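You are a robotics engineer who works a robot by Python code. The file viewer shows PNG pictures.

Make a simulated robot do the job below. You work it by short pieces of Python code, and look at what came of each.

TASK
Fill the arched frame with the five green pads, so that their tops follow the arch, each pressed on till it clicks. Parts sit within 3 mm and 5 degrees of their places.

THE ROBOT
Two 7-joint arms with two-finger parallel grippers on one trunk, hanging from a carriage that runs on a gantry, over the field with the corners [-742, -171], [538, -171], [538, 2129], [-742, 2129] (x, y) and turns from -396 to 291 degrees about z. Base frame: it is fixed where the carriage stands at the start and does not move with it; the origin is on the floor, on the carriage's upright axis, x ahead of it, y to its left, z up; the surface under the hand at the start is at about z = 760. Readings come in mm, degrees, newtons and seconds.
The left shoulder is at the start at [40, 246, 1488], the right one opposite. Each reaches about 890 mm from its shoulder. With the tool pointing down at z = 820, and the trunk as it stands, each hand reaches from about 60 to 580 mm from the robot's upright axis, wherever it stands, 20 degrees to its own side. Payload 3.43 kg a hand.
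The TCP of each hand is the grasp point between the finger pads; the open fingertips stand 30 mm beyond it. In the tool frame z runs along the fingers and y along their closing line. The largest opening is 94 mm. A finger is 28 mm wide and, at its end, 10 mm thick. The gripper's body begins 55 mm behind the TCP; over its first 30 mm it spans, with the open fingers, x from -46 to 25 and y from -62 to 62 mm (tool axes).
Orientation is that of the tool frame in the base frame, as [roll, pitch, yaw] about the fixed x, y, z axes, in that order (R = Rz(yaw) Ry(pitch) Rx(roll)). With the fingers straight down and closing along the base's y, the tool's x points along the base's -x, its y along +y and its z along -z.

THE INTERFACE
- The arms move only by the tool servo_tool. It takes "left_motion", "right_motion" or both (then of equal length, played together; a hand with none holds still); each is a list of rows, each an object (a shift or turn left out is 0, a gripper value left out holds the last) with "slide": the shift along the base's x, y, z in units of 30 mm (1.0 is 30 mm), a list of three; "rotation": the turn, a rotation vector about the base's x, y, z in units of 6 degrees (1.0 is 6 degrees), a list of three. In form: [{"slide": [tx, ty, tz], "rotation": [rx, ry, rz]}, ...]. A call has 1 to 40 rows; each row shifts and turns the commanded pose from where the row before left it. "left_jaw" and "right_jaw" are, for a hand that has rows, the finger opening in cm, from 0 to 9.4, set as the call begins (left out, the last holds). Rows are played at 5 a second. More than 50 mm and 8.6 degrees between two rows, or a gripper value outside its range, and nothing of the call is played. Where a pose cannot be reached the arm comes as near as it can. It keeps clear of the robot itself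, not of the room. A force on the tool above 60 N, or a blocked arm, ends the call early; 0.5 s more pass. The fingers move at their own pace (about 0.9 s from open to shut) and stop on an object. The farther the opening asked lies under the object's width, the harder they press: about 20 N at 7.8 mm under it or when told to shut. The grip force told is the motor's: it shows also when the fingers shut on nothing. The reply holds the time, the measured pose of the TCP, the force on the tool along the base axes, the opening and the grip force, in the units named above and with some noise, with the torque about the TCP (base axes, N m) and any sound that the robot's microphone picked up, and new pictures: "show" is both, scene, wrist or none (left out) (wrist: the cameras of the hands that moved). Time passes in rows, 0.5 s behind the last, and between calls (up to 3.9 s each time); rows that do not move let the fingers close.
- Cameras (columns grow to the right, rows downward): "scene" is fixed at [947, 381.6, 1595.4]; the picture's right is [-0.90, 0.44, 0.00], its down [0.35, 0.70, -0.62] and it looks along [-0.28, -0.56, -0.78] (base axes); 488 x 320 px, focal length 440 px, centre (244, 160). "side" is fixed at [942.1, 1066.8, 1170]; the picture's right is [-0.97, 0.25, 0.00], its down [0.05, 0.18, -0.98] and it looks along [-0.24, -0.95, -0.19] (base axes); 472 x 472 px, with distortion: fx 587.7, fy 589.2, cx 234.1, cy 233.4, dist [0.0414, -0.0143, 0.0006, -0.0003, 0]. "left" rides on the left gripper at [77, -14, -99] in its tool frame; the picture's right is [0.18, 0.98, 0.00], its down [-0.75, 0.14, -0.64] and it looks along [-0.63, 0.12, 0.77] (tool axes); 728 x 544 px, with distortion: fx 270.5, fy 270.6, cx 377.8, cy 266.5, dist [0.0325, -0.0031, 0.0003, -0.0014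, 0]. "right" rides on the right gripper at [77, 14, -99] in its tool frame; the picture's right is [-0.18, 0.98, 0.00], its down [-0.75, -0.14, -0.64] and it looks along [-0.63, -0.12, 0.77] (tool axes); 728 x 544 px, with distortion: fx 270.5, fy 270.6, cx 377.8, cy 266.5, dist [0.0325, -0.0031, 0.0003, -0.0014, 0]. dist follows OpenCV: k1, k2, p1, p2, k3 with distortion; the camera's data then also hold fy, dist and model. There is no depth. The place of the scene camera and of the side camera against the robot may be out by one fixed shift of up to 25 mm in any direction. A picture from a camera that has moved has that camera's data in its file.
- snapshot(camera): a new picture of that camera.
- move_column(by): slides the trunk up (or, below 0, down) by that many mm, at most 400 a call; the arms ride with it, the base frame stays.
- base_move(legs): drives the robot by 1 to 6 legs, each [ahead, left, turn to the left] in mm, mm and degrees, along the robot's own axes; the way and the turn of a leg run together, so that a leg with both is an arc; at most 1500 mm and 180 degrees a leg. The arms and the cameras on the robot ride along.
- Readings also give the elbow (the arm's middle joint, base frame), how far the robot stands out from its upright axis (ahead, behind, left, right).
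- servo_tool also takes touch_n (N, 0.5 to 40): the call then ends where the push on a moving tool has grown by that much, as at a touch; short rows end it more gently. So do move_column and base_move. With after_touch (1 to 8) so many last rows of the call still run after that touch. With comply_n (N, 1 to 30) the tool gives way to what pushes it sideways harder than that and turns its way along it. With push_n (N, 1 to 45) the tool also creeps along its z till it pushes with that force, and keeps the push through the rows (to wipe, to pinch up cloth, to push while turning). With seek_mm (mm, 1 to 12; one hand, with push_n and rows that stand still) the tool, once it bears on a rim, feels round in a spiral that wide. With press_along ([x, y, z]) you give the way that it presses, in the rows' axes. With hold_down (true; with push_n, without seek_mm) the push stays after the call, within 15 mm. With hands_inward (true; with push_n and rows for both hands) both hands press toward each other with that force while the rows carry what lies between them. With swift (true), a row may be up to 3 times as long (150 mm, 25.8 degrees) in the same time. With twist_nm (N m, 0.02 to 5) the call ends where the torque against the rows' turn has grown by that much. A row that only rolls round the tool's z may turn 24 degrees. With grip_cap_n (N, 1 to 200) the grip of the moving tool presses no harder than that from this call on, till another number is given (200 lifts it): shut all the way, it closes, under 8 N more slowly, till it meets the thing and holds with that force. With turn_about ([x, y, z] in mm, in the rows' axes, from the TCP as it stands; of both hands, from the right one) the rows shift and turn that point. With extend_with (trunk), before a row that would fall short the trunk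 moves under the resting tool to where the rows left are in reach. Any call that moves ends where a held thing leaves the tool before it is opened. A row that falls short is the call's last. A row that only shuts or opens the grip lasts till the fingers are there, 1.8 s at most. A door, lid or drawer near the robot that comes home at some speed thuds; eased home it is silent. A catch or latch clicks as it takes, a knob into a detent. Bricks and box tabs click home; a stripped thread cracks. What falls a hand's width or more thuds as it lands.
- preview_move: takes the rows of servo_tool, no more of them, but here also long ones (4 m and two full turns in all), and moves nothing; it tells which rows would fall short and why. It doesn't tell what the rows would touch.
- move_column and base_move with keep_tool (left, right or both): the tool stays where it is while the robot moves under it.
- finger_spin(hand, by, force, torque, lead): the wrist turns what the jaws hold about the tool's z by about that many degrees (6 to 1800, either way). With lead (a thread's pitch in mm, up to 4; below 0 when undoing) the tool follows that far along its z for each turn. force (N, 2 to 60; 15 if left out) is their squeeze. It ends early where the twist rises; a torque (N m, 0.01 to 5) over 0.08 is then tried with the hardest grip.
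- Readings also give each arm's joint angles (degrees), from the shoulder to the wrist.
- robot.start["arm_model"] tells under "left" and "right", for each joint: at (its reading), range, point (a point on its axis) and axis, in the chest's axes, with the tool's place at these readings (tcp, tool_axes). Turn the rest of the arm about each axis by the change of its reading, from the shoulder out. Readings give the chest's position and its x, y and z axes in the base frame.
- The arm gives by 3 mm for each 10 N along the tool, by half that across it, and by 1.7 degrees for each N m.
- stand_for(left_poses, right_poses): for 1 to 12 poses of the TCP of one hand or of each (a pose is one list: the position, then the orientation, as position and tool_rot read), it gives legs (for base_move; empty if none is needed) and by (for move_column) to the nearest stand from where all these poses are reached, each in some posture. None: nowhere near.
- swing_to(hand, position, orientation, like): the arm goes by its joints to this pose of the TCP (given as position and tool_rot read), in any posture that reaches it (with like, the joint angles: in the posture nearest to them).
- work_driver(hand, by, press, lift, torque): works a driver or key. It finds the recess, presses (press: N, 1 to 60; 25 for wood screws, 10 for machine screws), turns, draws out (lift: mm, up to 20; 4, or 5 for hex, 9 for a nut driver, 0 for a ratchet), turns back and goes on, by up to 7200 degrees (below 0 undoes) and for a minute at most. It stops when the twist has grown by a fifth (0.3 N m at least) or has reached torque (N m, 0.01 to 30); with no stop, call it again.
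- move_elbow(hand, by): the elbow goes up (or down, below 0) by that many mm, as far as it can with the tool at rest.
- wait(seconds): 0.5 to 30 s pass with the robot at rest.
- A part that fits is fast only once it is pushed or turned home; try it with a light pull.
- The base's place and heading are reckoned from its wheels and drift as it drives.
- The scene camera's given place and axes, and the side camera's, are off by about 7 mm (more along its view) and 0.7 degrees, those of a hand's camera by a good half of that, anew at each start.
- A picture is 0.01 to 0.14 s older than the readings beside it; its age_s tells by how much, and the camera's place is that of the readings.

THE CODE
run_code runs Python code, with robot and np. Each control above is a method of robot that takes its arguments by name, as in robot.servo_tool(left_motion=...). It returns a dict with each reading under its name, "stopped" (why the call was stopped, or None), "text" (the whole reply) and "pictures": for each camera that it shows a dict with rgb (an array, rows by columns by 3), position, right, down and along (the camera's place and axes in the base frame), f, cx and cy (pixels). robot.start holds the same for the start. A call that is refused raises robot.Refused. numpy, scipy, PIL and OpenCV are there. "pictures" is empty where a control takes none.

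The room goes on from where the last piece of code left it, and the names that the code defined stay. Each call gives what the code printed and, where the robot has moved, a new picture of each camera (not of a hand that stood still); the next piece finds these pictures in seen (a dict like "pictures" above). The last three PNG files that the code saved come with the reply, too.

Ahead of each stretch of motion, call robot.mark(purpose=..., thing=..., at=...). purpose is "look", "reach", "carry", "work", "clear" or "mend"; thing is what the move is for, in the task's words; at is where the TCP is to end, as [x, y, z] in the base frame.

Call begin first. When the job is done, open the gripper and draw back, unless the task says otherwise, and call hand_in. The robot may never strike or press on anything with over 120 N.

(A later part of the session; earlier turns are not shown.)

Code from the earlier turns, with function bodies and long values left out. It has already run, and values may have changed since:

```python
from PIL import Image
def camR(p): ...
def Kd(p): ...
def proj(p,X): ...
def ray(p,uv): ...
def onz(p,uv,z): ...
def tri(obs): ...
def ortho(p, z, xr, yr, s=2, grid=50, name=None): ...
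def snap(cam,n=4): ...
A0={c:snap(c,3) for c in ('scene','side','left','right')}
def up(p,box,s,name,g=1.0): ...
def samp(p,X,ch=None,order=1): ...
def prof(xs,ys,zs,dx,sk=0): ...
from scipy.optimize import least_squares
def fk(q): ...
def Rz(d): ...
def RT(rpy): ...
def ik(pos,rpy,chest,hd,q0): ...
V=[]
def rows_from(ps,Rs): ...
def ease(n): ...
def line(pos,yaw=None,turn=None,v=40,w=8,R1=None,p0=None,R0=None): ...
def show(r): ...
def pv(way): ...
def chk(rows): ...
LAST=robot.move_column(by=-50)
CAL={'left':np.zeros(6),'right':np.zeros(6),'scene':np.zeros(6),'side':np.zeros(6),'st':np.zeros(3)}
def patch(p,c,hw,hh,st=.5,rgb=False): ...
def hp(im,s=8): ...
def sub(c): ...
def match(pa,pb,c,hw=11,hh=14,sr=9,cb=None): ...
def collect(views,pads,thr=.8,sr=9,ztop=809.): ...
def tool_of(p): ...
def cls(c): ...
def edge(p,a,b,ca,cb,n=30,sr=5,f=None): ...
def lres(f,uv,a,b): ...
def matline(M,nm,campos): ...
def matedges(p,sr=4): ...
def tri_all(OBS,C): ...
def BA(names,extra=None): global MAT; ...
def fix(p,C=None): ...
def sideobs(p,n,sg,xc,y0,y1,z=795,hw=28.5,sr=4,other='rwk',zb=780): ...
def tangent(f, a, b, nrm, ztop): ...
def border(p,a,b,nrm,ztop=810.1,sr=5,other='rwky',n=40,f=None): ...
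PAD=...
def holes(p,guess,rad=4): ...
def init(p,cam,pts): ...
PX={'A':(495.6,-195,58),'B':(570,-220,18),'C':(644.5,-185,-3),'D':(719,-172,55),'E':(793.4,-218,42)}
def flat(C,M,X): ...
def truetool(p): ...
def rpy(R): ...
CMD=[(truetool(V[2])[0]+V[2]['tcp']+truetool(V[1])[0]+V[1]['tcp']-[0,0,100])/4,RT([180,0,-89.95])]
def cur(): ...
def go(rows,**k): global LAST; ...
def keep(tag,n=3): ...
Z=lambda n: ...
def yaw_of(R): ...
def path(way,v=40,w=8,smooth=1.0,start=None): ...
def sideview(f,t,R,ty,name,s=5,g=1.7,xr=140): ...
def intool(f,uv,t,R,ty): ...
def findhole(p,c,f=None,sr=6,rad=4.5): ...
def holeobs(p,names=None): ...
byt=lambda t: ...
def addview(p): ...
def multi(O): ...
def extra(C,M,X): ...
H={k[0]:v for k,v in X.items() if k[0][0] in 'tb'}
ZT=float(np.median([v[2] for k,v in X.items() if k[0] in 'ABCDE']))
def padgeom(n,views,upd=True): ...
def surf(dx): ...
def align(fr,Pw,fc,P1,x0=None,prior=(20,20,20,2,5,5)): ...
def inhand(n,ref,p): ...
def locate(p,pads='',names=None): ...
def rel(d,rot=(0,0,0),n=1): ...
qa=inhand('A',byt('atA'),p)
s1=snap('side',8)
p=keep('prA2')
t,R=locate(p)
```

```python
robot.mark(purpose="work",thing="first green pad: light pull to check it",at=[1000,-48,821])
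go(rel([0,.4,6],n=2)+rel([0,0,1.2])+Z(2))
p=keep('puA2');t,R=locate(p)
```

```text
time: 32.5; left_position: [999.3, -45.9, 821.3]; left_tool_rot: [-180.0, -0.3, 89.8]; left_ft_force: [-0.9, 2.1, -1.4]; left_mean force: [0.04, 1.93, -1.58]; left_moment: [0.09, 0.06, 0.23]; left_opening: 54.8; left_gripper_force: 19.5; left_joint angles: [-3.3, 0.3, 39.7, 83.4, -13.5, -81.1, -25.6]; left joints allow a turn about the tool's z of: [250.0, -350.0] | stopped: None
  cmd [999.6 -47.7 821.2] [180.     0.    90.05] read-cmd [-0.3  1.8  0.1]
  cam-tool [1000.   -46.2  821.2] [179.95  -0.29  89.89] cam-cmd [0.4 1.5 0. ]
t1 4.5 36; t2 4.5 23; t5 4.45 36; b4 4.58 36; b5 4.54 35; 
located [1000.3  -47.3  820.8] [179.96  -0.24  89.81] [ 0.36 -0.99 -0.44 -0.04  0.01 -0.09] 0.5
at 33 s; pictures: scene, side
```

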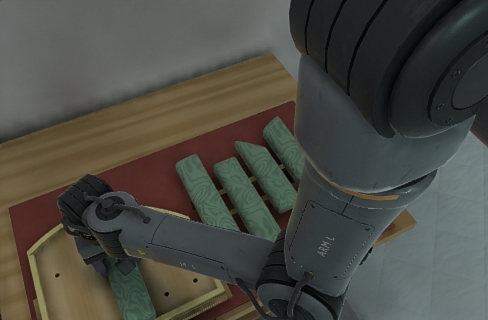

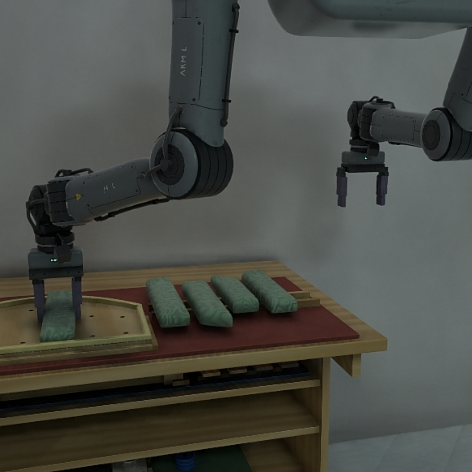

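```python
go(rel([0,0,.7])+Z(3))
p=keep('puA3');t,R=locate(p)
```

```text
time: 33.4; left_position: [999.2, -46.1, 821.3]; left_tool_rot: [-180.0, -0.3, 89.8]; left_ft_force: [2.1, -0.7, -6.7]; left_mean force: [2.3, 0.48, -6.5]; left_moment: [0.02, 0.2, 0.13]; left_opening: 54.8; left_gripper_force: 19.8; left_joint angles: [-3.3, 0.3, 39.6, 83.4, -13.5, -81.0, -25.6]; left joints allow a turn about the tool's z of: [250.0, -350.0] | stopped: None
  cmd [999.6 -47.7 821.9] [180.     0.    90.05] read-cmd [-0.4  1.6 -0.6]
  cam-tool [999.9 -46.4 821.2] [179.94  -0.28  89.86] cam-cmd [ 0.3  1.3 -0.7]
t1 4.5 36; t2 4.49 24; t5 4.47 36; b4 4.58 36; b5 4.56 33; 
located [1000.2  -47.3  820.8] [179.96  -0.23  89.8 ] [ 0.45 -0.87 -0.46 -0.05  0.02 -0.06] 0.5
at 33 s; pictures: scene, side
```

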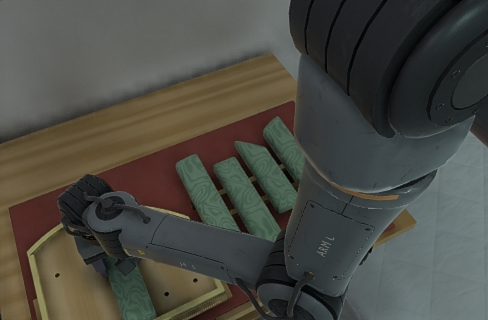

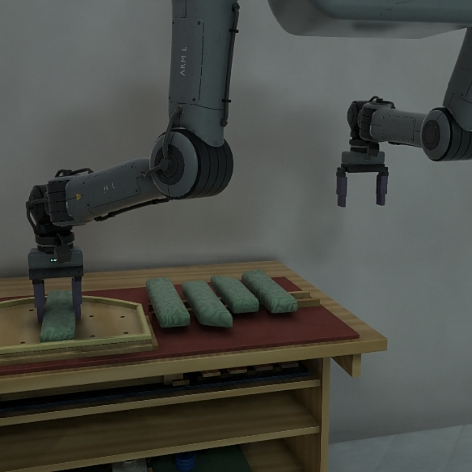

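```python
robot.mark(purpose="clear",thing="first green pad",at=[1000,-48,870])
go(rel([0,0,-.9])+Z(1),left_jaw=6.5)
assert LAST['left_opening']>62
rows=path([(999.6,-47.7,885,90),(570.3,-105.3,890,89.9),(570.3,-105.3,856,89.9)],v=40,smooth=.55)+rel([0,0,-29.5],n=3)
if chk(rows):
    robot.mark(purpose="reach",thing="second green pad",at=[570.3,-105.3,826.5])
    go(rows);p=keep('atB')
```

```text
time: 35.2; left_position: [999.7, -47.3, 822.3]; left_tool_rot: [-180.0, -0.3, 89.8]; left_ft_force: [-0.3, -0.4, -0.1]; left_moment: [-0.02, 0.03, -0.03]; left_opening: 64.8; left_gripper_force: 0.0; left_joint angles: [-3.3, 0.2, 39.8, 83.7, -13.6, -81.2, -25.6]; left joints allow a turn about the tool's z of: [250.0, -350.0] | stopped: None
  cmd [999.6 -47.7 821. ] [180.     0.    90.05] read-cmd [0.1 0.4 1.3]
time: 39.1; left_position: [570.0, -107.0, 827.5]; left_tool_rot: [180.0, -0.1, 89.8]; left_ft_force: [0.8, -0.2, -0.4]; left_moment: [-0.03, 0.02, -0.05]; left_opening: 64.8; left_gripper_force: 0.2; left_joint angles: [1.9, -1.7, -29.4, 79.0, 4.2, -81.7, 26.0]; left joints allow a turn about the tool's z of: [350.0, -80.0] | stopped: None
  cmd [ 570.3 -105.3  826.5] [180.    0.   89.9] read-cmd [-0.3 -1.7  1. ]
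  cam-tool [ 571.  -105.6  826.3] [179.91  -0.09  89.9 ] cam-cmd [ 0.7 -0.3 -0.2]
at 39 s; pictures: scene, left, side
```

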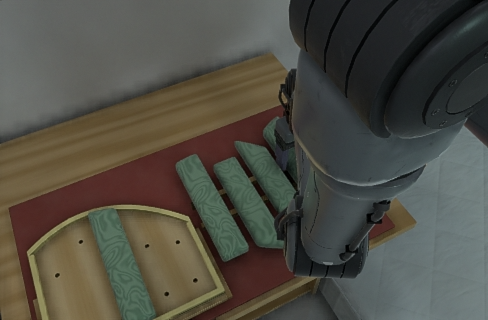

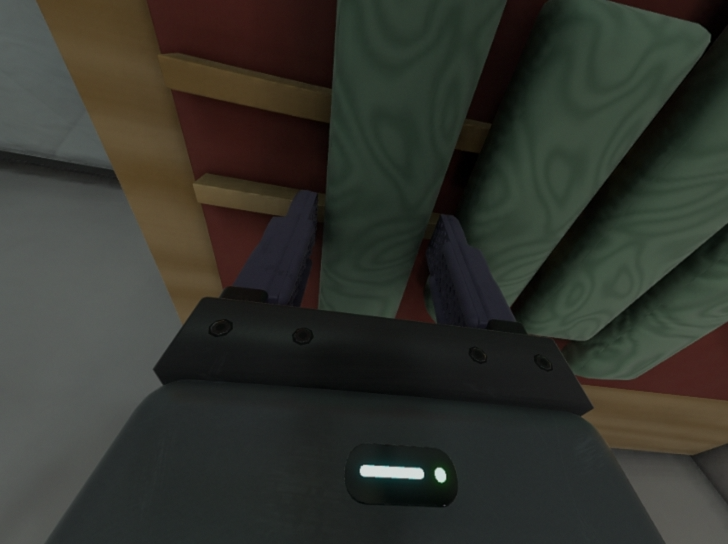

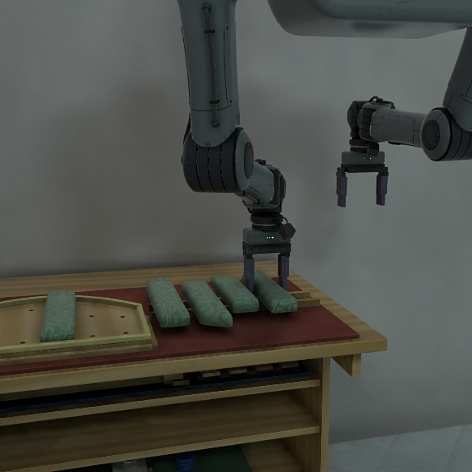

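```python
REF=[A0['left'],A0['right']]+V[:4]+[byt('midA'),byt('overA')]
def locpads(p,pads):
    n='v'+p['tag'];CAL[n]=np.zeros(6)
    for it in range(2):
        f=fix(p);o=[]
        for m in pads:
            x,y0,y1=PX[m];x=PAD[m]['x']
            for y in np.arange(y0+28,y1-27,12.):
                c=np.array([x,y,ZT])
                if hp(patch(f,c,13,16))[1].mean()<.995 or np.linalg.norm((c-f['position'])[:2])>1.5*(f['position'][2]-ZT):continue
                d=[match(fix(r),f,c,sr=4) for r in REF];d=[q[0] for q in d if q and q[1]>.75]
                if len(d)>=1:o.append((c,proj(f,c+np.r_[np.median(d,0),0])))
        def g(x):
            C=dict(CAL);C[n]=x;q=fix(p,C)
            return np.r_[((proj(q,np.array([c for c,_ in o]))-np.array([u for _,u in o]))/.4).ravel(),x/[1.5,1.5,1.5,.12,.12,.12]]
        s=least_squares(g,np.zeros(6),loss='soft_l1');CAL[n]=s.x
    t,R=truetool(p);print('located',len(o),t.round(1),rpy(R),s.x.round(2),s.fun[:-6].std().round(2));return t,R
def edges_in_hand(p,ztop_tool):
    t,R=truetool(p);f=fix(p);f=dict(f)
    M=RT([180,0,90])@R.T  # upright tool frame: x = tool y, y = tool x
    f['position']=M@(f['position']-t)
    for k in('right','down','along'):f[k]=M@f[k]
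    o=[border(p,(sg*28.25,20),(sg*28.25,80),(sg,0),-ztop_tool,sr=4,other='rwky',f=f) for sg in(-1,1)]
    print('edges',o)
    if all(o):print('  centre at tool x=50: %.2f  yaw %.2f  width %.2f  conv %.2f'%((o[1]['off']-o[0]['off'])/2,(o[0]['deg']-o[1]['deg'])/2,56.5+o[0]['off']+o[1]['off'],o[0]['deg']+o[1]['deg']))
edges_in_hand(byt('prA2'),8)
t,R=locpads(byt('atB'),'BCD')
go(Z(2),left_jaw=0);p=keep('gripB');CAL['vgripB']=CAL['vatB'].copy()
qb=inhand('B',byt('atB'),p);edges_in_hand(p,qb[2:,2].mean())
```

```text
edges [{'tag': 'prA2', 'tn': 0.11, 'off': 0.1, 'deg': 0.06, 'n': 40, 'sd': 0.04}, {'tag': 'prA2', 'tn': 0.34, 'off': -0.5, 'deg': -0.16, 'n': 38, 'sd': 0.03}]
  centre at tool x=50: -0.30  yaw 0.11  width 56.10  conv -0.10
located 16 [ 570.7 -104.5  828.3] [179.77  -0.14  89.77] [-0.34  1.01  2.04  0.05 -0.13 -0.13] 0.57
time: 40.3; left_position: [570.5, -106.6, 827.4]; left_tool_rot: [180.0, -0.1, 89.8]; left_ft_force: [-0.1, 0.8, -0.2]; left_mean force: [0.26, -0.08, -0.1]; left_moment: [-0.02, -0.01, 0.01]; left_opening: 54.9; left_gripper_force: 19.7; left_joint angles: [1.8, -1.7, -29.4, 79.1, 4.3, -81.6, 26.0]; left joints allow a turn about the tool's z of: [350.0, -80.0] | stopped: None
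  cmd [ 570.3 -105.3  826.5] [180.    0.   89.9] read-cmd [ 0.2 -1.3  0.9]
  cam-tool [ 571.5 -105.2  826.2] [179.91  -0.05  89.89] cam-cmd [ 1.2  0.1 -0.3]
inhand B [ 0.67 -0.49  1.65  0.07 -0.01 -0.26] 0.95 
 [[ 120.8    0.4   44.2]
 [-123.5   -0.4   43.8]
 [ 120.9    0.5   14.2]
 [-123.4   -0.3   13.8]]
edges [{'tag': 'gripB', 'tn': 0.11, 'off': 0.0, 'deg': -0.17, 'n': 40, 'sd': 0.03}, {'tag': 'gripB', 'tn': 0.33, 'off': -0.1, 'deg': 0.13, 'n': 40, 'sd': 0.03}]
  centre at tool x=50: -0.05  yaw -0.15  width 56.40  conv -0.04
at 40 s; pictures: scene, left, side
```

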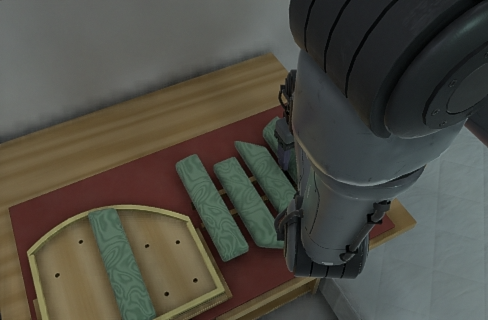

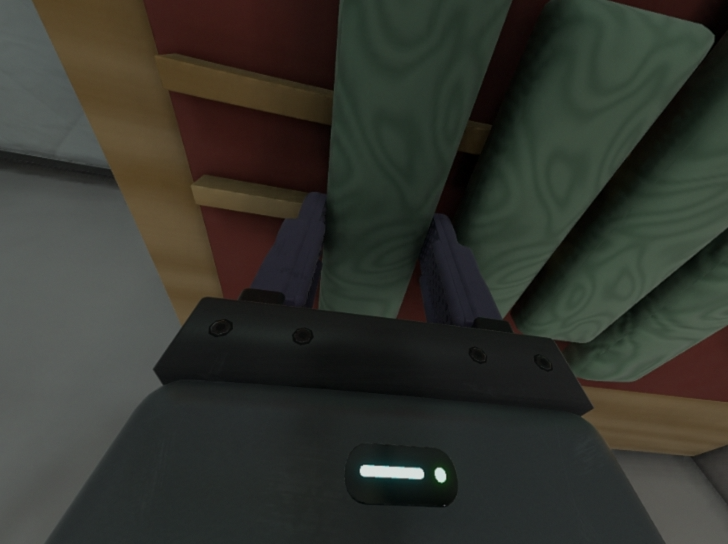

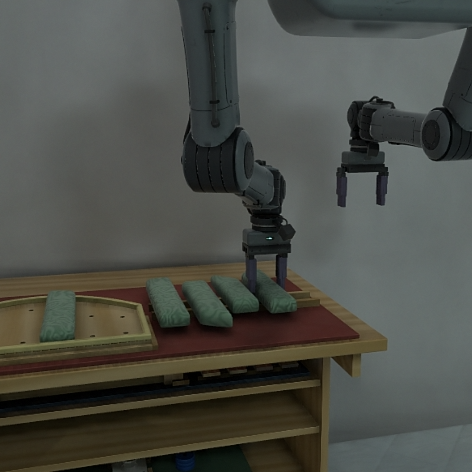

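```python
rows=path([(570.3,-105.3,895,89.9),(1115.6,-38.9,895,90.2),(1115.6,-38.9,852,90.2)],v=36,smooth=.55)+rel([0,0,-5.5])+rel([0,0,-2.5])
if chk(rows):
    robot.mark(purpose="carry",thing="second green pad, to the end slot of the arched frame",at=[1116,-38.9,827])
    go(rows);p=keep('hovB');t,R=locate(p);qb2=inhand('B',byt('atB'),p);print((t+qb2@R.T).round(1));edges_in_hand(p,14)
```

```text
time: 45.1; left_position: [1114.5, -37.8, 844.6]; left_tool_rot: [180.0, -0.1, 89.8]; left_ft_force: [-0.4, 0.0, -0.8]; left_moment: [0.01, 0.01, -0.01]; left_opening: 54.9; left_gripper_force: 19.6; left_joint angles: [4.6, 9.2, 52.1, 72.8, -14.4, -82.7, -37.7]; left joints allow a turn about the tool's z of: [240.0, -360.0] | stopped: None
  cmd [1115.6  -38.9  844. ] [-180.     0.    90.2] read-cmd [-1.1  1.1  0.6]
  cam-tool [1115.2  -39.5  845. ] [179.97  -0.12  89.83] cam-cmd [-0.4 -0.6  1. ]
t2 4.5 36; 
located [1116.2  -39.4  844.1] [179.94  -0.13  89.84] [ 0.95  0.06 -0.97  0.01 -0.03  0.01] 0.1
inhand B [ 0.68 -0.8   1.35 -0.16  0.11 -0.11] 0.9 
 [[ 120.4    0.    44.9]
 [-123.9   -0.1   43.6]
 [ 120.6    0.2   14.9]
 [-123.7    0.1   13.6]]
[[1116.7   81.1  799.5]
 [1115.9 -163.2  800.2]
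 [1116.8   81.2  829.5]
 [1116.  -163.1  830.2]]
edges [{'tag': 'hovB', 'tn': 0.11, 'off': -0.0, 'deg': -0.13, 'n': 40, 'sd': 0.03}, {'tag': 'hovB', 'tn': 0.33, 'off': -0.1, 'deg': 0.12, 'n': 34, 'sd': 0.07}]
  centre at tool x=50: -0.05  yaw -0.12  width 56.40  conv -0.01
at 45 s; pictures: scene, left, side
```

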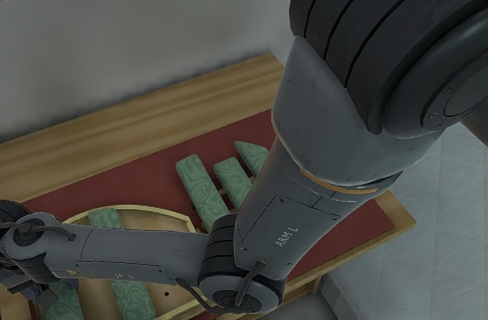

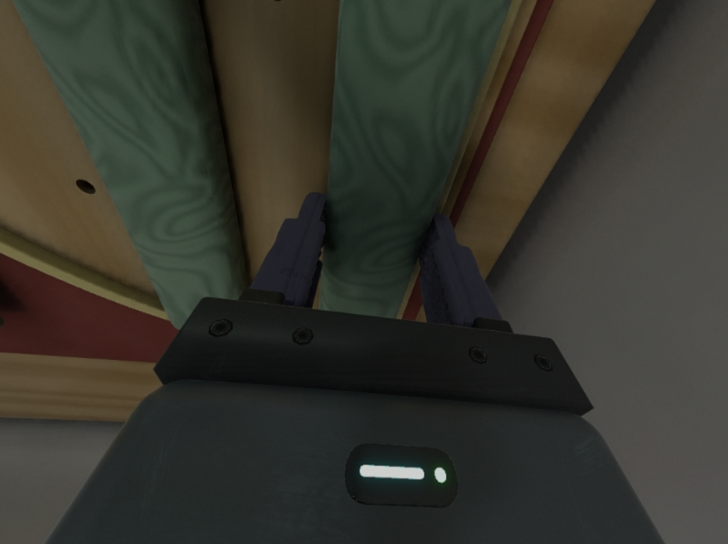

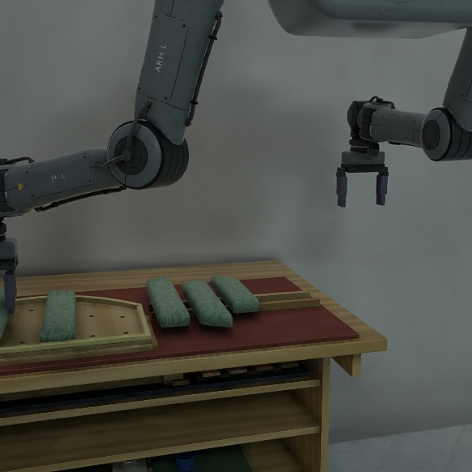

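```python
o=[border(p,(1000.2+sg*28.25,-100),(1000.2+sg*28.25,20),(sg,0),ZT,sr=4,other='rwky') for sg in(-1,1)];print(o)
if o[0] and abs(o[0]['off'])<1.2:
    robot.mark(purpose="work",thing="second green pad: press on till it clicks",at=[1116,-38.5,827])
    go(rel([0,.6,-3],[0,0,.15])+rel([0,0,-20],n=10),touch_n=14)
    p=keep('prB');t,R=locate(p);qb2=inhand('B',byt('atB'),p);print((t+qb2@R.T).round(1))
```

```text
[{'tag': 'hovB', 'tn': 0.88, 'off': -1.2, 'deg': -0.05, 'n': 40, 'sd': 0.08}, {'tag': 'hovB', 'tn': -0.5, 'off': -1.6, 'deg': 0.35, 'n': 9, 'sd': 0.09}]
at 45 s; pictures: none, as the robot has not moved
```

```python
SEAT={'A':(1000.2,-170,82,[byt('puA3')])}
def locate2(p):
    n='v'+p['tag'];CAL[n]=np.zeros(6)
    for it in range(2):
        f=fix(p);o=[(H[k[0]],uv,.25) for _,k,uv in holeobs(p)];nh=len(o)
        for m,(x,y0,y1,refs) in SEAT.items():
            for y in np.arange(y0+28,y1-27,12.):
                c=np.array([x,y,ZT+.2])
                if hp(patch(f,c,13,16))[1].mean()<.995 or np.linalg.norm((c-f['position'])[:2])>1.5*(f['position'][2]-ZT):continue
                d=[match(fix(r),f,c,sr=4) for r in refs];d=[q[0] for q in d if q and q[1]>.75]
                if len(d)>=1:o.append((c,proj(f,c+np.r_[np.median(d,0),0]),.5))
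        def g(x):
            C=dict(CAL);C[n]=x;q=fix(p,C)
            return np.r_[((proj(q,np.array([a[0] for a in o]))-np.array([a[1] for a in o]))/np.array([[a[2]] for a in o])).ravel(),x/[1.5,1.5,1.5,.12,.12,.12]]
        s=least_squares(g,np.zeros(6),loss='soft_l1');CAL[n]=s.x
    t,R=truetool(p);print('located',nh,len(o),t.round(1),rpy(R),s.x.round(2),s.fun[:-6].std().round(2));return t,R
t,R=locate2(p);W=t+qb2@R.T;print(W.round(1))
dx=1116.3-W[:,0].mean();dy=81.8-W[[0,2],1].mean();print(dx,dy)
if abs(dx)<2 and abs(dy)<2:
    robot.mark(purpose="work",thing="second green pad: press on till it clicks",at=[1116,-38.5,827])
    go(rel([dx,dy,-3],[0,0,.15])+rel([0,0,-20],n=10),touch_n=14)
    p=keep('prB');t,R=locate2(p);qb2=inhand('B',byt('atB'),p);print((t+qb2@R.T).round(1))
```

```text
t2 4.5 36; 
t2 4.47 36; 
located 1 8 [1116.   -38.7  844. ] [179.92  -0.13  90.09] [ 0.34  0.79 -1.06  0.01 -0.05  0.26] 0.3
[[1115.9   81.9  799.4]
 [1116.2 -162.4  800.1]
 [1116.    81.9  829.4]
 [1116.3 -162.4  830.1]]
0.18112853806883322 -0.10199636761781505
time: 48.0; left_position: [1116.1, -36.7, 826.9]; left_tool_rot: [-180.0, -0.1, 90.4]; left_ft_force: [-0.1, 0.6, 0.8]; left_moment: [0.16, -0.15, -0.04]; left_opening: 54.9; left_gripper_force: 20.4; left_joint angles: [4.7, 10.1, 51.3, 69.0, -13.7, -79.5, -37.3]; left joints allow a turn about the tool's z of: [240.0, -360.0]; heard: snap; stopped in row 11 (left hand): the force on the tool changed by as much as was asked; the commanded pose now lies on the row's line, as far along as the tool got | stopped: stopped in row 11 (left hand): the force on the tool changed by as much as was asked; the commanded pose now lies on the row's line, as far along as the tool got
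  cmd [1115.8  -39.   821. ] [180.     0.    90.35] read-cmd [0.3 2.3 5.9]
  cam-tool [1114.1  -38.1  827. ] [179.94  -0.02  90.36] cam-cmd [-2.  -1.4  0.1]
t2 4.5 36; 
t2 4.47 36; 
located 1 8 [1116.2  -38.3  826.4] [179.86  -0.02  90.74] [ 1.51 -0.3  -0.65  0.   -0.07  0.37] 0.32
inhand B [ 0.69 -0.8   1.34 -0.18  0.07 -0.16] 0.9 
 [[ 120.4    0.2   44.9]
 [-123.9   -0.2   43.6]
 [ 120.6    0.3   14.9]
 [-123.7   -0.    13.6]]
[[1115.    82.1  781.5]
 [1117.8 -162.1  782.7]
 [1115.    82.3  811.5]
 [1117.8 -162.   812.7]]
at 48 s; pictures: scene, left, side
```

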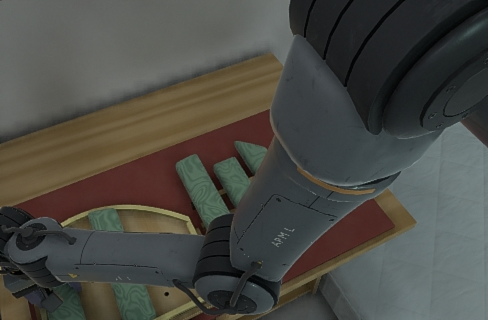

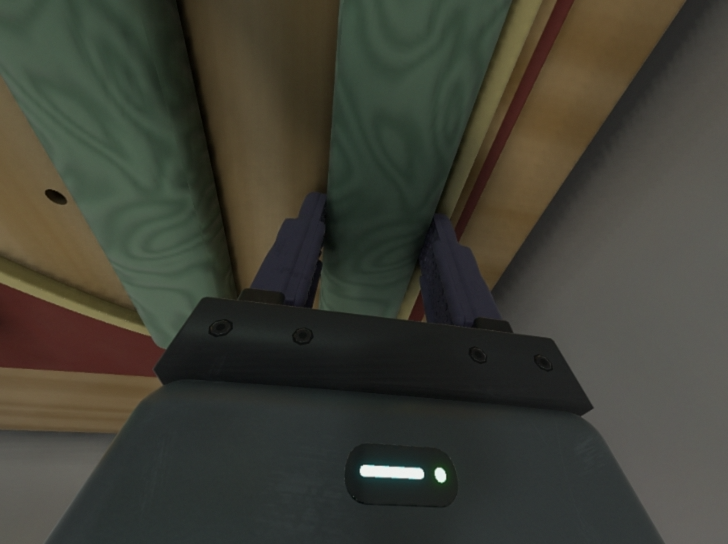

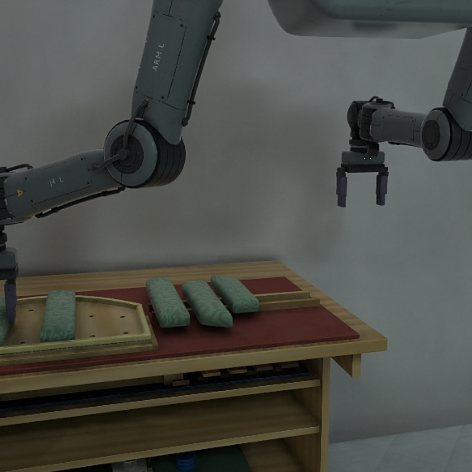

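```python
CMD[0]=np.array([1115.8,-39,826.6]);CMD[1]=RT([180,0,90.35])
robot.mark(purpose="work",thing="second green pad: light pull to check it",at=[1116,-38.5,828])
go(rel([0,0,1.1],n=2)+Z(2))
p=keep('puB');t,R=locate2(p)
```

```text
time: 48.8; left_position: [1116.1, -36.7, 826.9]; left_tool_rot: [-180.0, -0.1, 90.4]; left_ft_force: [0.9, -1.6, -2.2]; left_mean force: [0.97, -0.59, -3.14]; left_moment: [0.06, 0.01, 0.2]; left_opening: 54.9; left_gripper_force: 19.9; left_joint angles: [4.7, 10.1, 51.3, 69.0, -13.7, -79.5, -37.3]; left joints allow a turn about the tool's z of: [240.0, -360.0] | stopped: None
  cmd [1115.8  -39.   827.7] [180.     0.    90.35] read-cmd [ 0.3  2.3 -0.8]
  cam-tool [1114.1  -38.2  827. ] [179.91  -0.03  90.35] cam-cmd [-1.7  0.8 -0.7]
t2 4.5 36; 
t2 4.48 36; 
located 1 8 [1116.2  -38.3  826.4] [179.85  -0.02  90.73] [ 1.49 -0.19 -0.6  -0.01 -0.07  0.39] 0.34
at 49 s; pictures: scene, side
```

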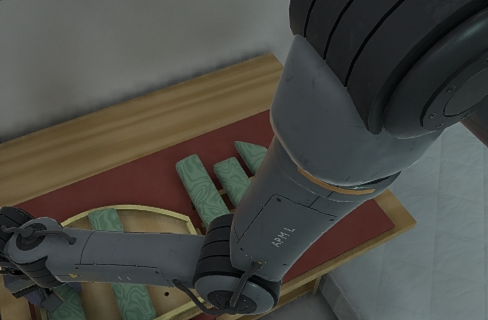

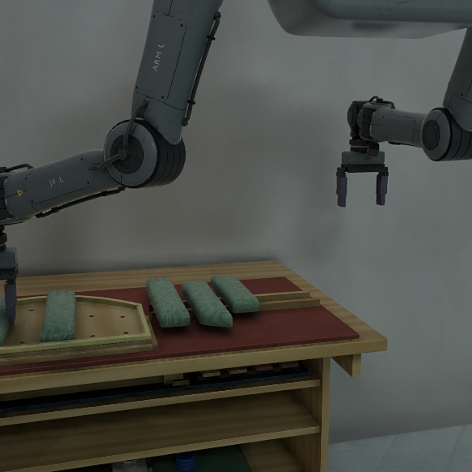

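```python
robot.mark(purpose="clear",thing="second green pad",at=[1116,-39,880])
go(rel([0,0,-.6])+Z(1),left_jaw=6.5)
assert LAST['left_opening']>62
rows=path([(1115.8,-39,888,90.3),(644.2,-98,892,89.95),(644.2,-98,858,89.95)],v=40,smooth=.55)+rel([0,0,-22],n=2)+rel([0,0,-5])+rel([0,0,-2])
if chk(rows):
    robot.mark(purpose="reach",thing="third green pad (the short one)",at=[644.4,-98,829])
    go(rows);p=keep('atC');t,R=locpads(p,'CDE')
```

```text
time: 49.8; left_position: [1115.9, -39.1, 827.7]; left_tool_rot: [-180.0, -0.1, 90.4]; left_ft_force: [-0.5, -1.3, 0.4]; left_moment: [-0.01, 0.04, 0.0]; left_opening: 64.7; left_gripper_force: 0.0; left_joint angles: [4.7, 10.0, 51.3, 69.2, -13.7, -79.7, -37.2]; left joints allow a turn about the tool's z of: [240.0, -360.0] | stopped: None
  cmd [1115.8  -39.   827.1] [180.     0.    90.35] read-cmd [ 0.1 -0.1  0.6]
time: 54.2; left_position: [644.5, -96.6, 830.2]; left_tool_rot: [180.0, 0.1, 90.0]; left_ft_force: [-0.4, 0.2, -0.2]; left_moment: [-0.03, -0.01, 0.01]; left_opening: 64.7; left_gripper_force: 0.0; left_joint angles: [-4.4, 1.2, -19.9, 87.1, 3.2, -82.3, 17.6]; left joints allow a turn about the tool's z of: [340.0, -100.0] | stopped: None
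  cmd [644.2 -98.  829. ] [180.     0.    89.95] read-cmd [0.3 1.4 1.2]
  cam-tool [644.1 -97.7 829.9] [-179.97    0.23   90.1 ] cam-cmd [-0.1  0.3  0.9]
located 17 [644.8 -96.2 829.8] [-179.81    0.19   89.9 ] [ 1.23  1.48 -0.01  0.04  0.16 -0.2 ] 0.9
at 54 s; pictures: scene, left, side
```

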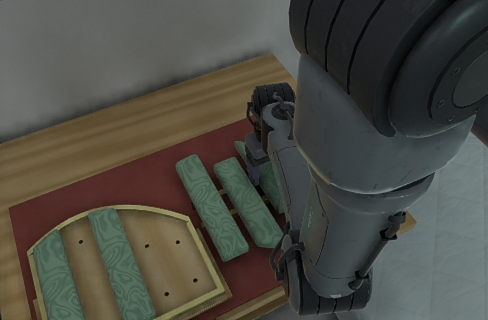

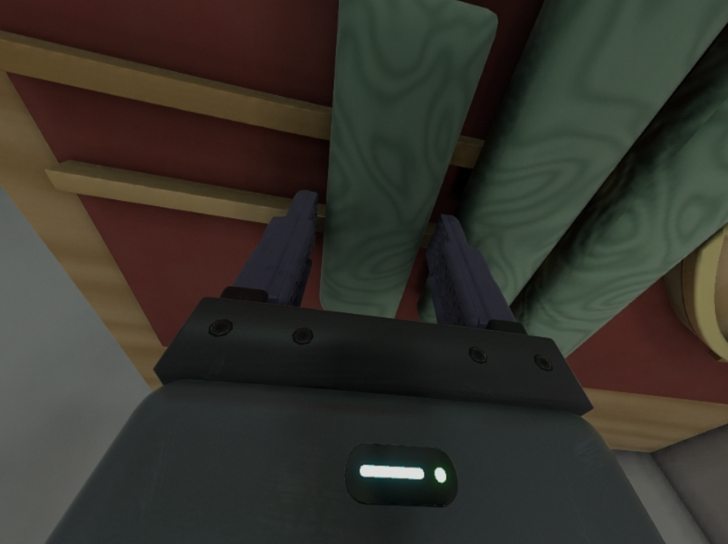

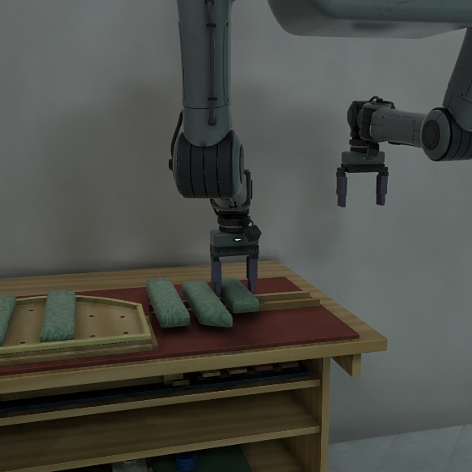

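```python
print(border(p,(644.4,-3.3),(664,-3.3),(0,1),ZT,sr=2))
t,R=locpads(p,'C')
go(Z(2),left_jaw=0);p=keep('gripC');CAL['vgripC']=CAL['vatC'].copy()
qc=inhand('C',byt('atC'),p);edges_in_hand(p,qc[2:,2].mean())
Image.fromarray(np.clip(ortho(fix(byt('atC')),798,(600,700),(-40,10),10,grid=10)*1.8,0,255).astype(np.uint8)).save('a.png')
```

```text
None
located 9 [644.7 -96.2 829.8] [-179.98    0.22   90.04] [ 0.72  1.48 -0.14  0.01 -0.01 -0.06] 0.32
time: 55.5; left_position: [644.4, -96.5, 830.2]; left_tool_rot: [-179.9, 0.2, 90.0]; left_ft_force: [0.0, -0.2, -0.4]; left_mean force: [0.22, -0.09, -0.23]; left_moment: [-0.01, 0.03, -0.01]; left_opening: 54.6; left_gripper_force: 20.1; left_joint angles: [-4.4, 1.1, -19.9, 87.1, 3.2, -82.3, 17.6]; left joints allow a turn about the tool's z of: [340.0, -100.0] | stopped: None
  cmd [644.2 -98.  829. ] [180.     0.    89.95] read-cmd [0.2 1.5 1.2]
  cam-tool [644.  -97.6 829.9] [-179.96    0.24   90.09] cam-cmd [-0.2  0.4  0.9]
inhand C [ 0.44  0.18 -0.08 -0.05  0.11 -0.07] 0.95 
 [[ 93.2   0.5  46.9]
 [-95.   -0.4  47.4]
 [ 93.1   0.5  16.9]
 [-95.1  -0.3  17.4]]
edges [{'tag': 'gripC', 'tn': 0.1, 'off': -0.0, 'deg': -0.11, 'n': 40, 'sd': 0.04}, {'tag': 'gripC', 'tn': 0.32, 'off': 0.1, 'deg': 0.2, 'n': 40, 'sd': 0.02}]
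  centre at tool x=50: 0.05  yaw -0.15  width 56.60  conv 0.09
at 56 s; pictures: scene, left, side, a.png
```

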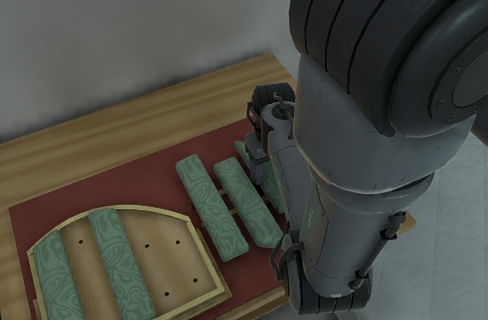

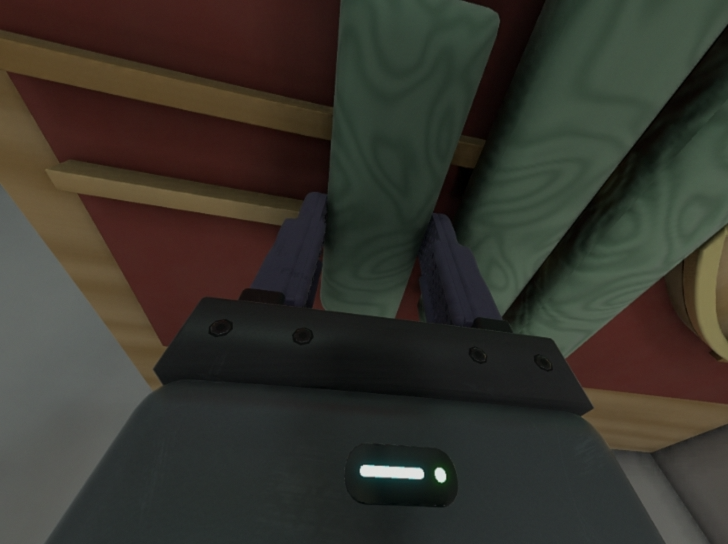

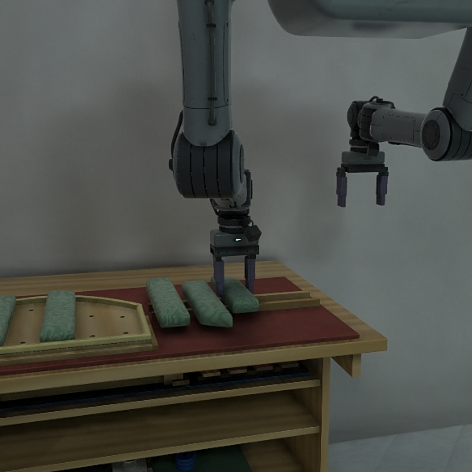

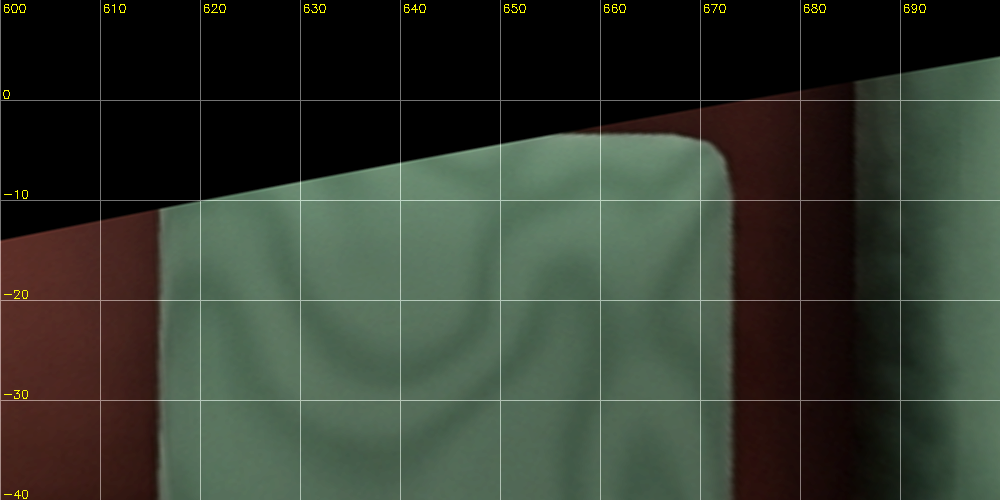

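```python
rows=path([(644.2,-98,895,89.95),(883.5,-11.2,895,90.15),(883.5,-11.2,855,90.15)],v=30,smooth=.6)+rel([0,0,-5.5])+rel([0,0,-2.5])
if chk(rows):
    robot.mark(purpose="carry",thing="third green pad, to the short end slot of the arched frame",at=[884,-10.8,830])
    go(rows);p=keep('hovC');t,R=locate2(p);qc2=inhand('C',byt('atC'),p);W=t+qc2@R.T;print(W.round(1));edges_in_hand(p,17)
```

```text
time: 58.8; left_position: [884.2, -10.6, 846.7]; left_tool_rot: [-179.9, 0.1, 90.0]; left_ft_force: [-0.1, 0.0, -0.6]; left_moment: [-0.03, -0.01, 0.01]; left_opening: 54.6; left_gripper_force: 19.5; left_joint angles: [-17.5, -7.8, 25.4, 102.8, -7.1, -83.6, -18.5]; left joints allow a turn about the tool's z of: [270.0, -140.0] | stopped: None
  cmd [883.5 -11.2 847. ] [180.     0.    90.15] read-cmd [ 0.7  0.6 -0.3]
  cam-tool [883.4  -9.4 847.7] [-179.95    0.12   90.  ] cam-cmd [-0.1  1.8  0.7]
b2 4.54 36; b4 4.51 31; 
b2 4.54 36; b4 4.51 31; 
located 2 8 [884.7 -11.  847.8] [-179.89    0.15   89.95] [ 1.47 -1.58  0.02 -0.03  0.06 -0.06] 0.43
inhand C [ 0.44  0.05 -0.29 -0.24  0.03 -0.08] 0.9 
 [[ 93.    0.5  47.3]
 [-95.2  -0.4  47.3]
 [ 93.    0.5  17.3]
 [-95.2  -0.3  17.3]]
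[[ 885.2   81.8  800.2]
 [ 884.2 -106.4  800.8]
 [ 885.3   81.9  830.2]
 [ 884.2 -106.3  830.8]]
edges [None, {'tag': 'hovC', 'tn': 0.32, 'off': -0.1, 'deg': 0.12, 'n': 40, 'sd': 0.04}]
at 59 s; pictures: scene, left, side
```

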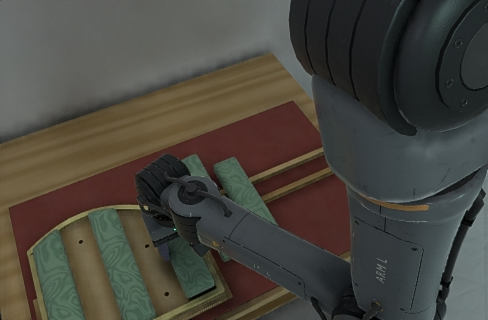

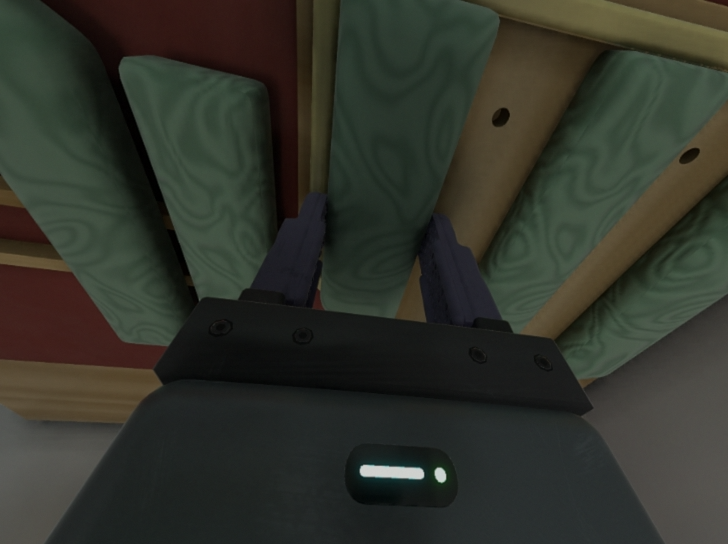

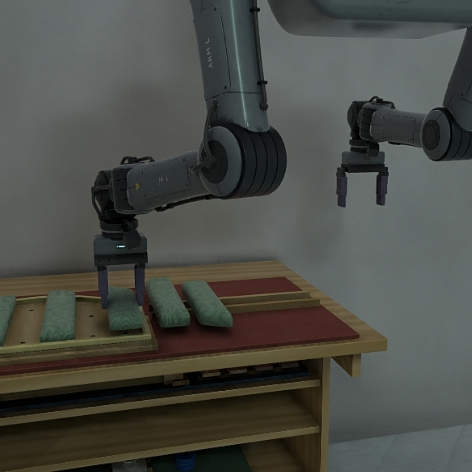

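```python
robot.mark(purpose="work",thing="third green pad: press on till it clicks",at=[884,-10.7,830])
c0=cur()
go(rel([-.6,.5,-3],[0,0,.05])+rel([0,0,-20],n=10),touch_n=14)
p=keep('prC');t,R=locate2(p);qc2=inhand('C',byt('atC'),p);print((t+qc2@R.T).round(1))
```

```text
time: 61.7; left_position: [883.9, -10.3, 829.0]; left_tool_rot: [-179.9, 0.2, 90.0]; left_ft_force: [0.5, 0.6, 1.1]; left_moment: [0.06, -0.16, -0.24]; left_opening: 54.6; left_gripper_force: 19.7; left_joint angles: [-17.2, -7.2, 24.9, 99.6, -6.9, -80.9, -18.2]; left joints allow a turn about the tool's z of: [270.0, -90.0]; heard: snap; stopped in row 11 (left hand): the force on the tool changed by as much as was asked; the commanded pose now lies on the row's line, as far along as the tool got | stopped: stopped in row 11 (left hand): the force on the tool changed by as much as was asked; the commanded pose now lies on the row's line, as far along as the tool got
  cmd [882.9 -10.7 824. ] [180.    0.   90.2] read-cmd [1.  0.4 5. ]
  cam-tool [883.6  -8.7 830.2] [-179.9     0.19   90.04] cam-cmd [-0.3  1.6  1.2]
b2 4.53 36; 
b2 4.52 36; 
located 1 7 [883.9 -10.6 829.9] [-179.91    0.17   89.87] [ 0.5  -1.88 -0.28  0.02 -0.01 -0.16] 0.44
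inhand C [ 0.45  0.09 -0.16 -0.13  0.17 -0.09] 0.9 
 [[ 93.1   0.5  47.1]
 [-95.1  -0.4  47.4]
 [ 93.    0.5  17.1]
 [-95.2  -0.4  17.4]]
[[ 884.5   82.3  782.6]
 [ 883.2 -105.9  782.9]
 [ 884.6   82.4  812.6]
 [ 883.3 -105.8  812.9]]
at 62 s; pictures: scene, left, side
```

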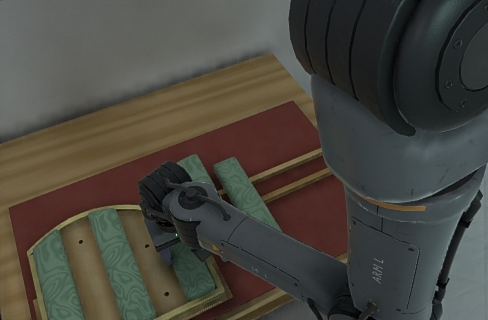

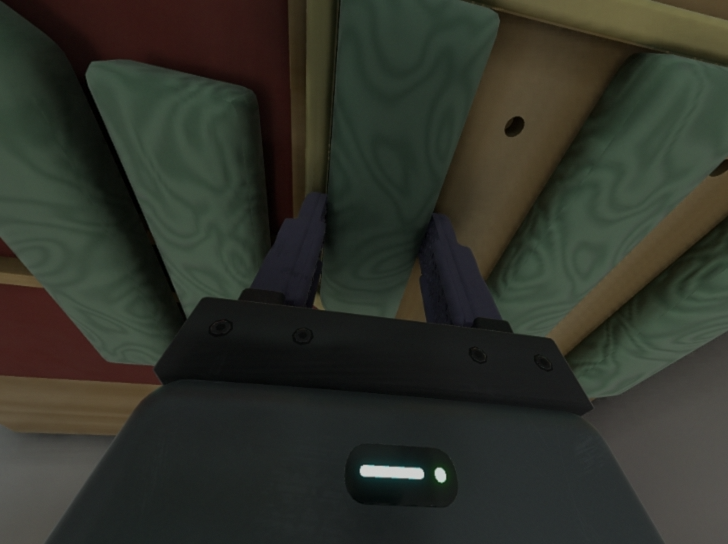

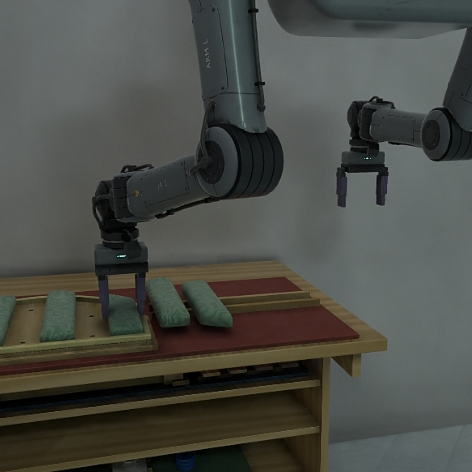

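```python
CMD[0]=np.array([882.9,-10.7,829.7]);CMD[1]=RT([180,0,90.2])
robot.mark(purpose="work",thing="third green pad: light pull to check it",at=[884,-10.7,831])
go(rel([0,0,1.1],n=2)+Z(2))
p=keep('puC');t,R=locate2(p)
```

```text
time: 62.6; left_position: [884.0, -10.0, 829.1]; left_tool_rot: [-179.9, 0.2, 89.9]; left_ft_force: [1.0, -2.7, -4.4]; left_mean force: [0.45, -1.94, -6.26]; left_moment: [0.01, -0.14, -0.02]; left_opening: 54.6; left_gripper_force: 20.2; left_joint angles: [-17.2, -7.2, 25.0, 99.7, -7.0, -80.9, -18.3]; left joints allow a turn about the tool's z of: [270.0, -90.0] | stopped: None
  cmd [882.9 -10.7 830.8] [180.    0.   90.2] read-cmd [ 1.1  0.7 -1.7]
  cam-tool [883.6  -8.5 830.3] [-179.88    0.2    89.96] cam-cmd [ 0.7  2.2 -0.5]
b2 4.53 36; 
b2 4.52 36; 
located 1 7 [883.8 -10.5 830.1] [-179.89    0.19   89.84] [ 0.32 -2.07 -0.21  0.01 -0.01 -0.11] 0.42
at 63 s; pictures: scene, side
```

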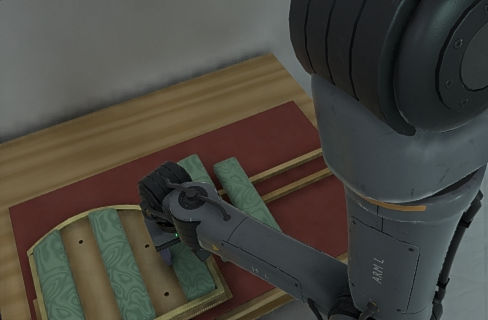

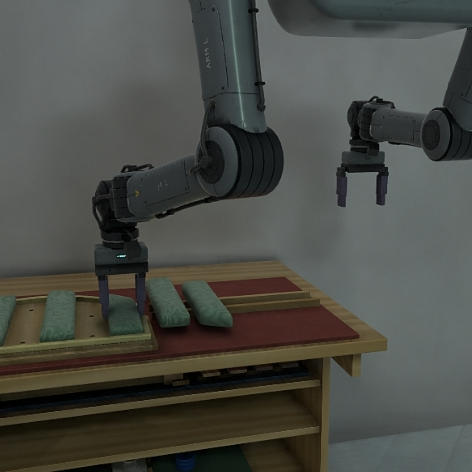

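```python
SEAT['C']=(884.1,-100,82,[byt('puC')])
robot.mark(purpose="clear",thing="third green pad",at=[883,-11,870])
go(rel([0,0,-.8])+Z(1),left_jaw=6.5)
assert LAST['left_opening']>62
rows=path([(882.9,-10.7,878,90.2),(791.7,-89.8,878,90.),(791.7,-89.8,856,90.)],v=24,smooth=.55)+rel([0,0,-20],n=2)+rel([0,0,-4.5])+rel([0,0,-2])
if chk(rows):
    robot.mark(purpose="reach",thing="fourth green pad (the longest)",at=[792,-89,830])
    go(rows);p=keep('atE');t,R=locpads(p,'DE');t,R=locpads(p,'E')
```

```text
time: 64.0; left_position: [883.2, -9.5, 829.1]; left_tool_rot: [-179.9, 0.2, 89.9]; left_ft_force: [0.2, 0.2, -0.7]; left_moment: [0.02, 0.0, 0.01]; left_opening: 64.6; left_gripper_force: 0.1; left_joint angles: [-17.3, -7.2, 25.0, 99.8, -6.9, -81.0, -18.3]; left joints allow a turn about the tool's z of: [270.0, -90.0] | stopped: None
  cmd [882.9 -10.7 830. ] [180.    0.   90.2] read-cmd [ 0.3  1.2 -0.9]
time: 66.9; left_position: [792.0, -89.2, 829.0]; left_tool_rot: [-179.9, 0.2, 89.9]; left_ft_force: [-0.4, 0.1, 0.4]; left_moment: [-0.02, -0.01, -0.03]; left_opening: 64.6; left_gripper_force: 0.0; left_joint angles: [-9.6, -0.8, 4.8, 92.0, -0.8, -82.2, -3.3]; left joints allow a turn about the tool's z of: [280.0, -120.0] | stopped: None
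  cmd [791.7 -89.8 829.5] [180.   0.  90.] read-cmd [ 0.3  0.6 -0.5]
  cam-tool [792.5 -88.9 831. ] [-179.85    0.28   89.96] cam-cmd [0.8 0.9 1.5]
located 10 [791.7 -88.6 829.6] [-179.84    0.25   89.87] [-0.63  0.25 -1.39  0.03  0.01 -0.09] 0.73
located 10 [791.7 -88.6 829.6] [-179.84    0.25   89.87] [-0.63  0.25 -1.39  0.03  0.01 -0.09] 0.73
at 67 s; pictures: scene, left, side
```

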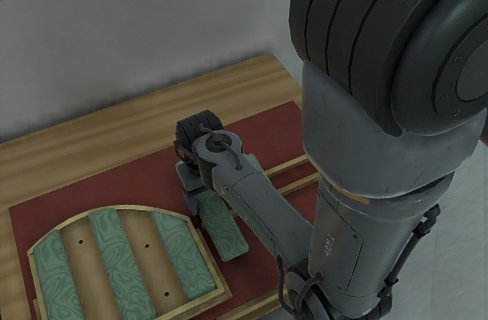

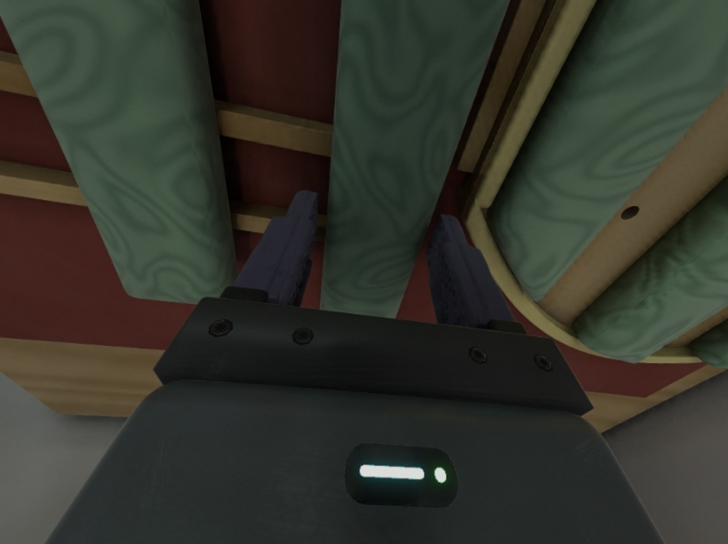

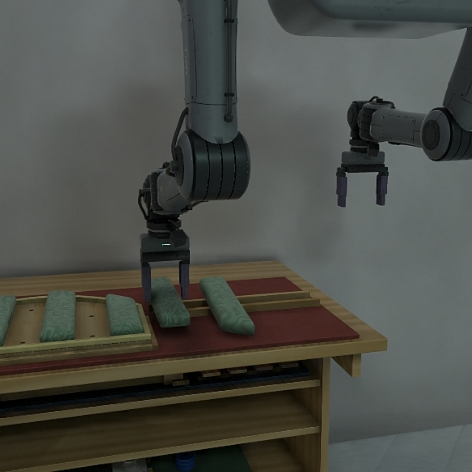

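```python
go(Z(2),left_jaw=0);p=keep('gripE');CAL['vgripE']=CAL['vatE'].copy()
qe=inhand('E',byt('atE'),p);edges_in_hand(p,qe[2:,2].mean())
assert LAST['left_opening']>53.5
ty=82.1-qe[[0,2],0].mean()-.1
rows=path([(791.7,-89.8,895,90.),(1057.4,ty,895,90.2),(1057.4,ty,856,90.2)],v=30,smooth=.6)+rel([0,0,-5.5])+rel([0,0,-2])
if chk(rows):
    robot.mark(purpose="carry",thing="fourth green pad, to its gap in the arched frame",at=[1058.2,ty,842])
    go(rows);p=keep('hovE');t,R=locate2(p);qe2=inhand('E',byt('atE'),p);W=t+qe2@R.T;print(W.round(1))
```

```text
time: 68.1; left_position: [792.0, -89.3, 829.1]; left_tool_rot: [-179.9, 0.2, 89.9]; left_ft_force: [-0.3, -0.4, -0.2]; left_mean force: [-0.11, -0.07, -0.01]; left_moment: [-0.01, -0.01, -0.05]; left_opening: 54.9; left_gripper_force: 20.0; left_joint angles: [-9.6, -0.8, 4.8, 92.0, -0.8, -82.2, -3.3]; left joints allow a turn about the tool's z of: [280.0, -120.0] | stopped: None
  cmd [791.7 -89.8 829.5] [180.   0.  90.] read-cmd [ 0.3  0.5 -0.4]
  cam-tool [792.5 -88.9 831.2] [-179.85    0.29   89.96] cam-cmd [0.8 0.9 1.7]
inhand E [-0.41  0.15 -0.35 -0.13  0.12  0.  ] 0.94 
 [[ 130.3   -0.    47. ]
 [-130.1    0.1   47.5]
 [ 130.2   -0.    17. ]
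 [-130.2    0.1   17.5]]
edges [{'tag': 'gripE', 'tn': 0.1, 'off': 0.1, 'deg': -0.04, 'n': 39, 'sd': 0.04}, {'tag': 'gripE', 'tn': 0.32, 'off': -0.1, 'deg': 0.15, 'n': 40, 'sd': 0.02}]
  centre at tool x=50: -0.10  yaw -0.10  width 56.50  conv 0.11
time: 71.6; left_position: [1057.3, -46.6, 848.1]; left_tool_rot: [-179.9, 0.1, 89.9]; left_ft_force: [0.4, 0.3, -1.9]; left_moment: [0.01, 0.03, -0.01]; left_opening: 54.9; left_gripper_force: 19.4; left_joint angles: [1.4, 2.7, 47.3, 82.1, -11.4, -84.9, -35.2]; left joints allow a turn about the tool's z of: [250.0, -360.0] | stopped: None
  cmd [1057.4  -48.3  848.5] [180.    0.   90.2] read-cmd [-0.1  1.7 -0.4]
  cam-tool [1057.1  -45.2  848.8] [-179.94    0.18   90.08] cam-cmd [-0.3  3.1  0.3]
t2 4.46 36; 
t2 4.46 36; 
located 1 6 [1057.8  -47.1  849.1] [-179.97    0.19   90.17] [ 0.5  -1.93  0.23 -0.01 -0.03  0.09] 0.33
inhand E [-0.5   0.09 -0.54 -0.33 -0.28  0.02] 0.9 
 [[ 130.1    0.1   47.6]
 [-130.3    0.3   47.2]
 [ 130.2   -0.2   17.6]
 [-130.2    0.    17.2]]
[[1057.4   82.9  801.1]
 [1058.4 -177.5  802.3]
 [1057.2   83.   831.1]
 [1058.2 -177.4  832.3]]
at 72 s; pictures: scene, left, side
```

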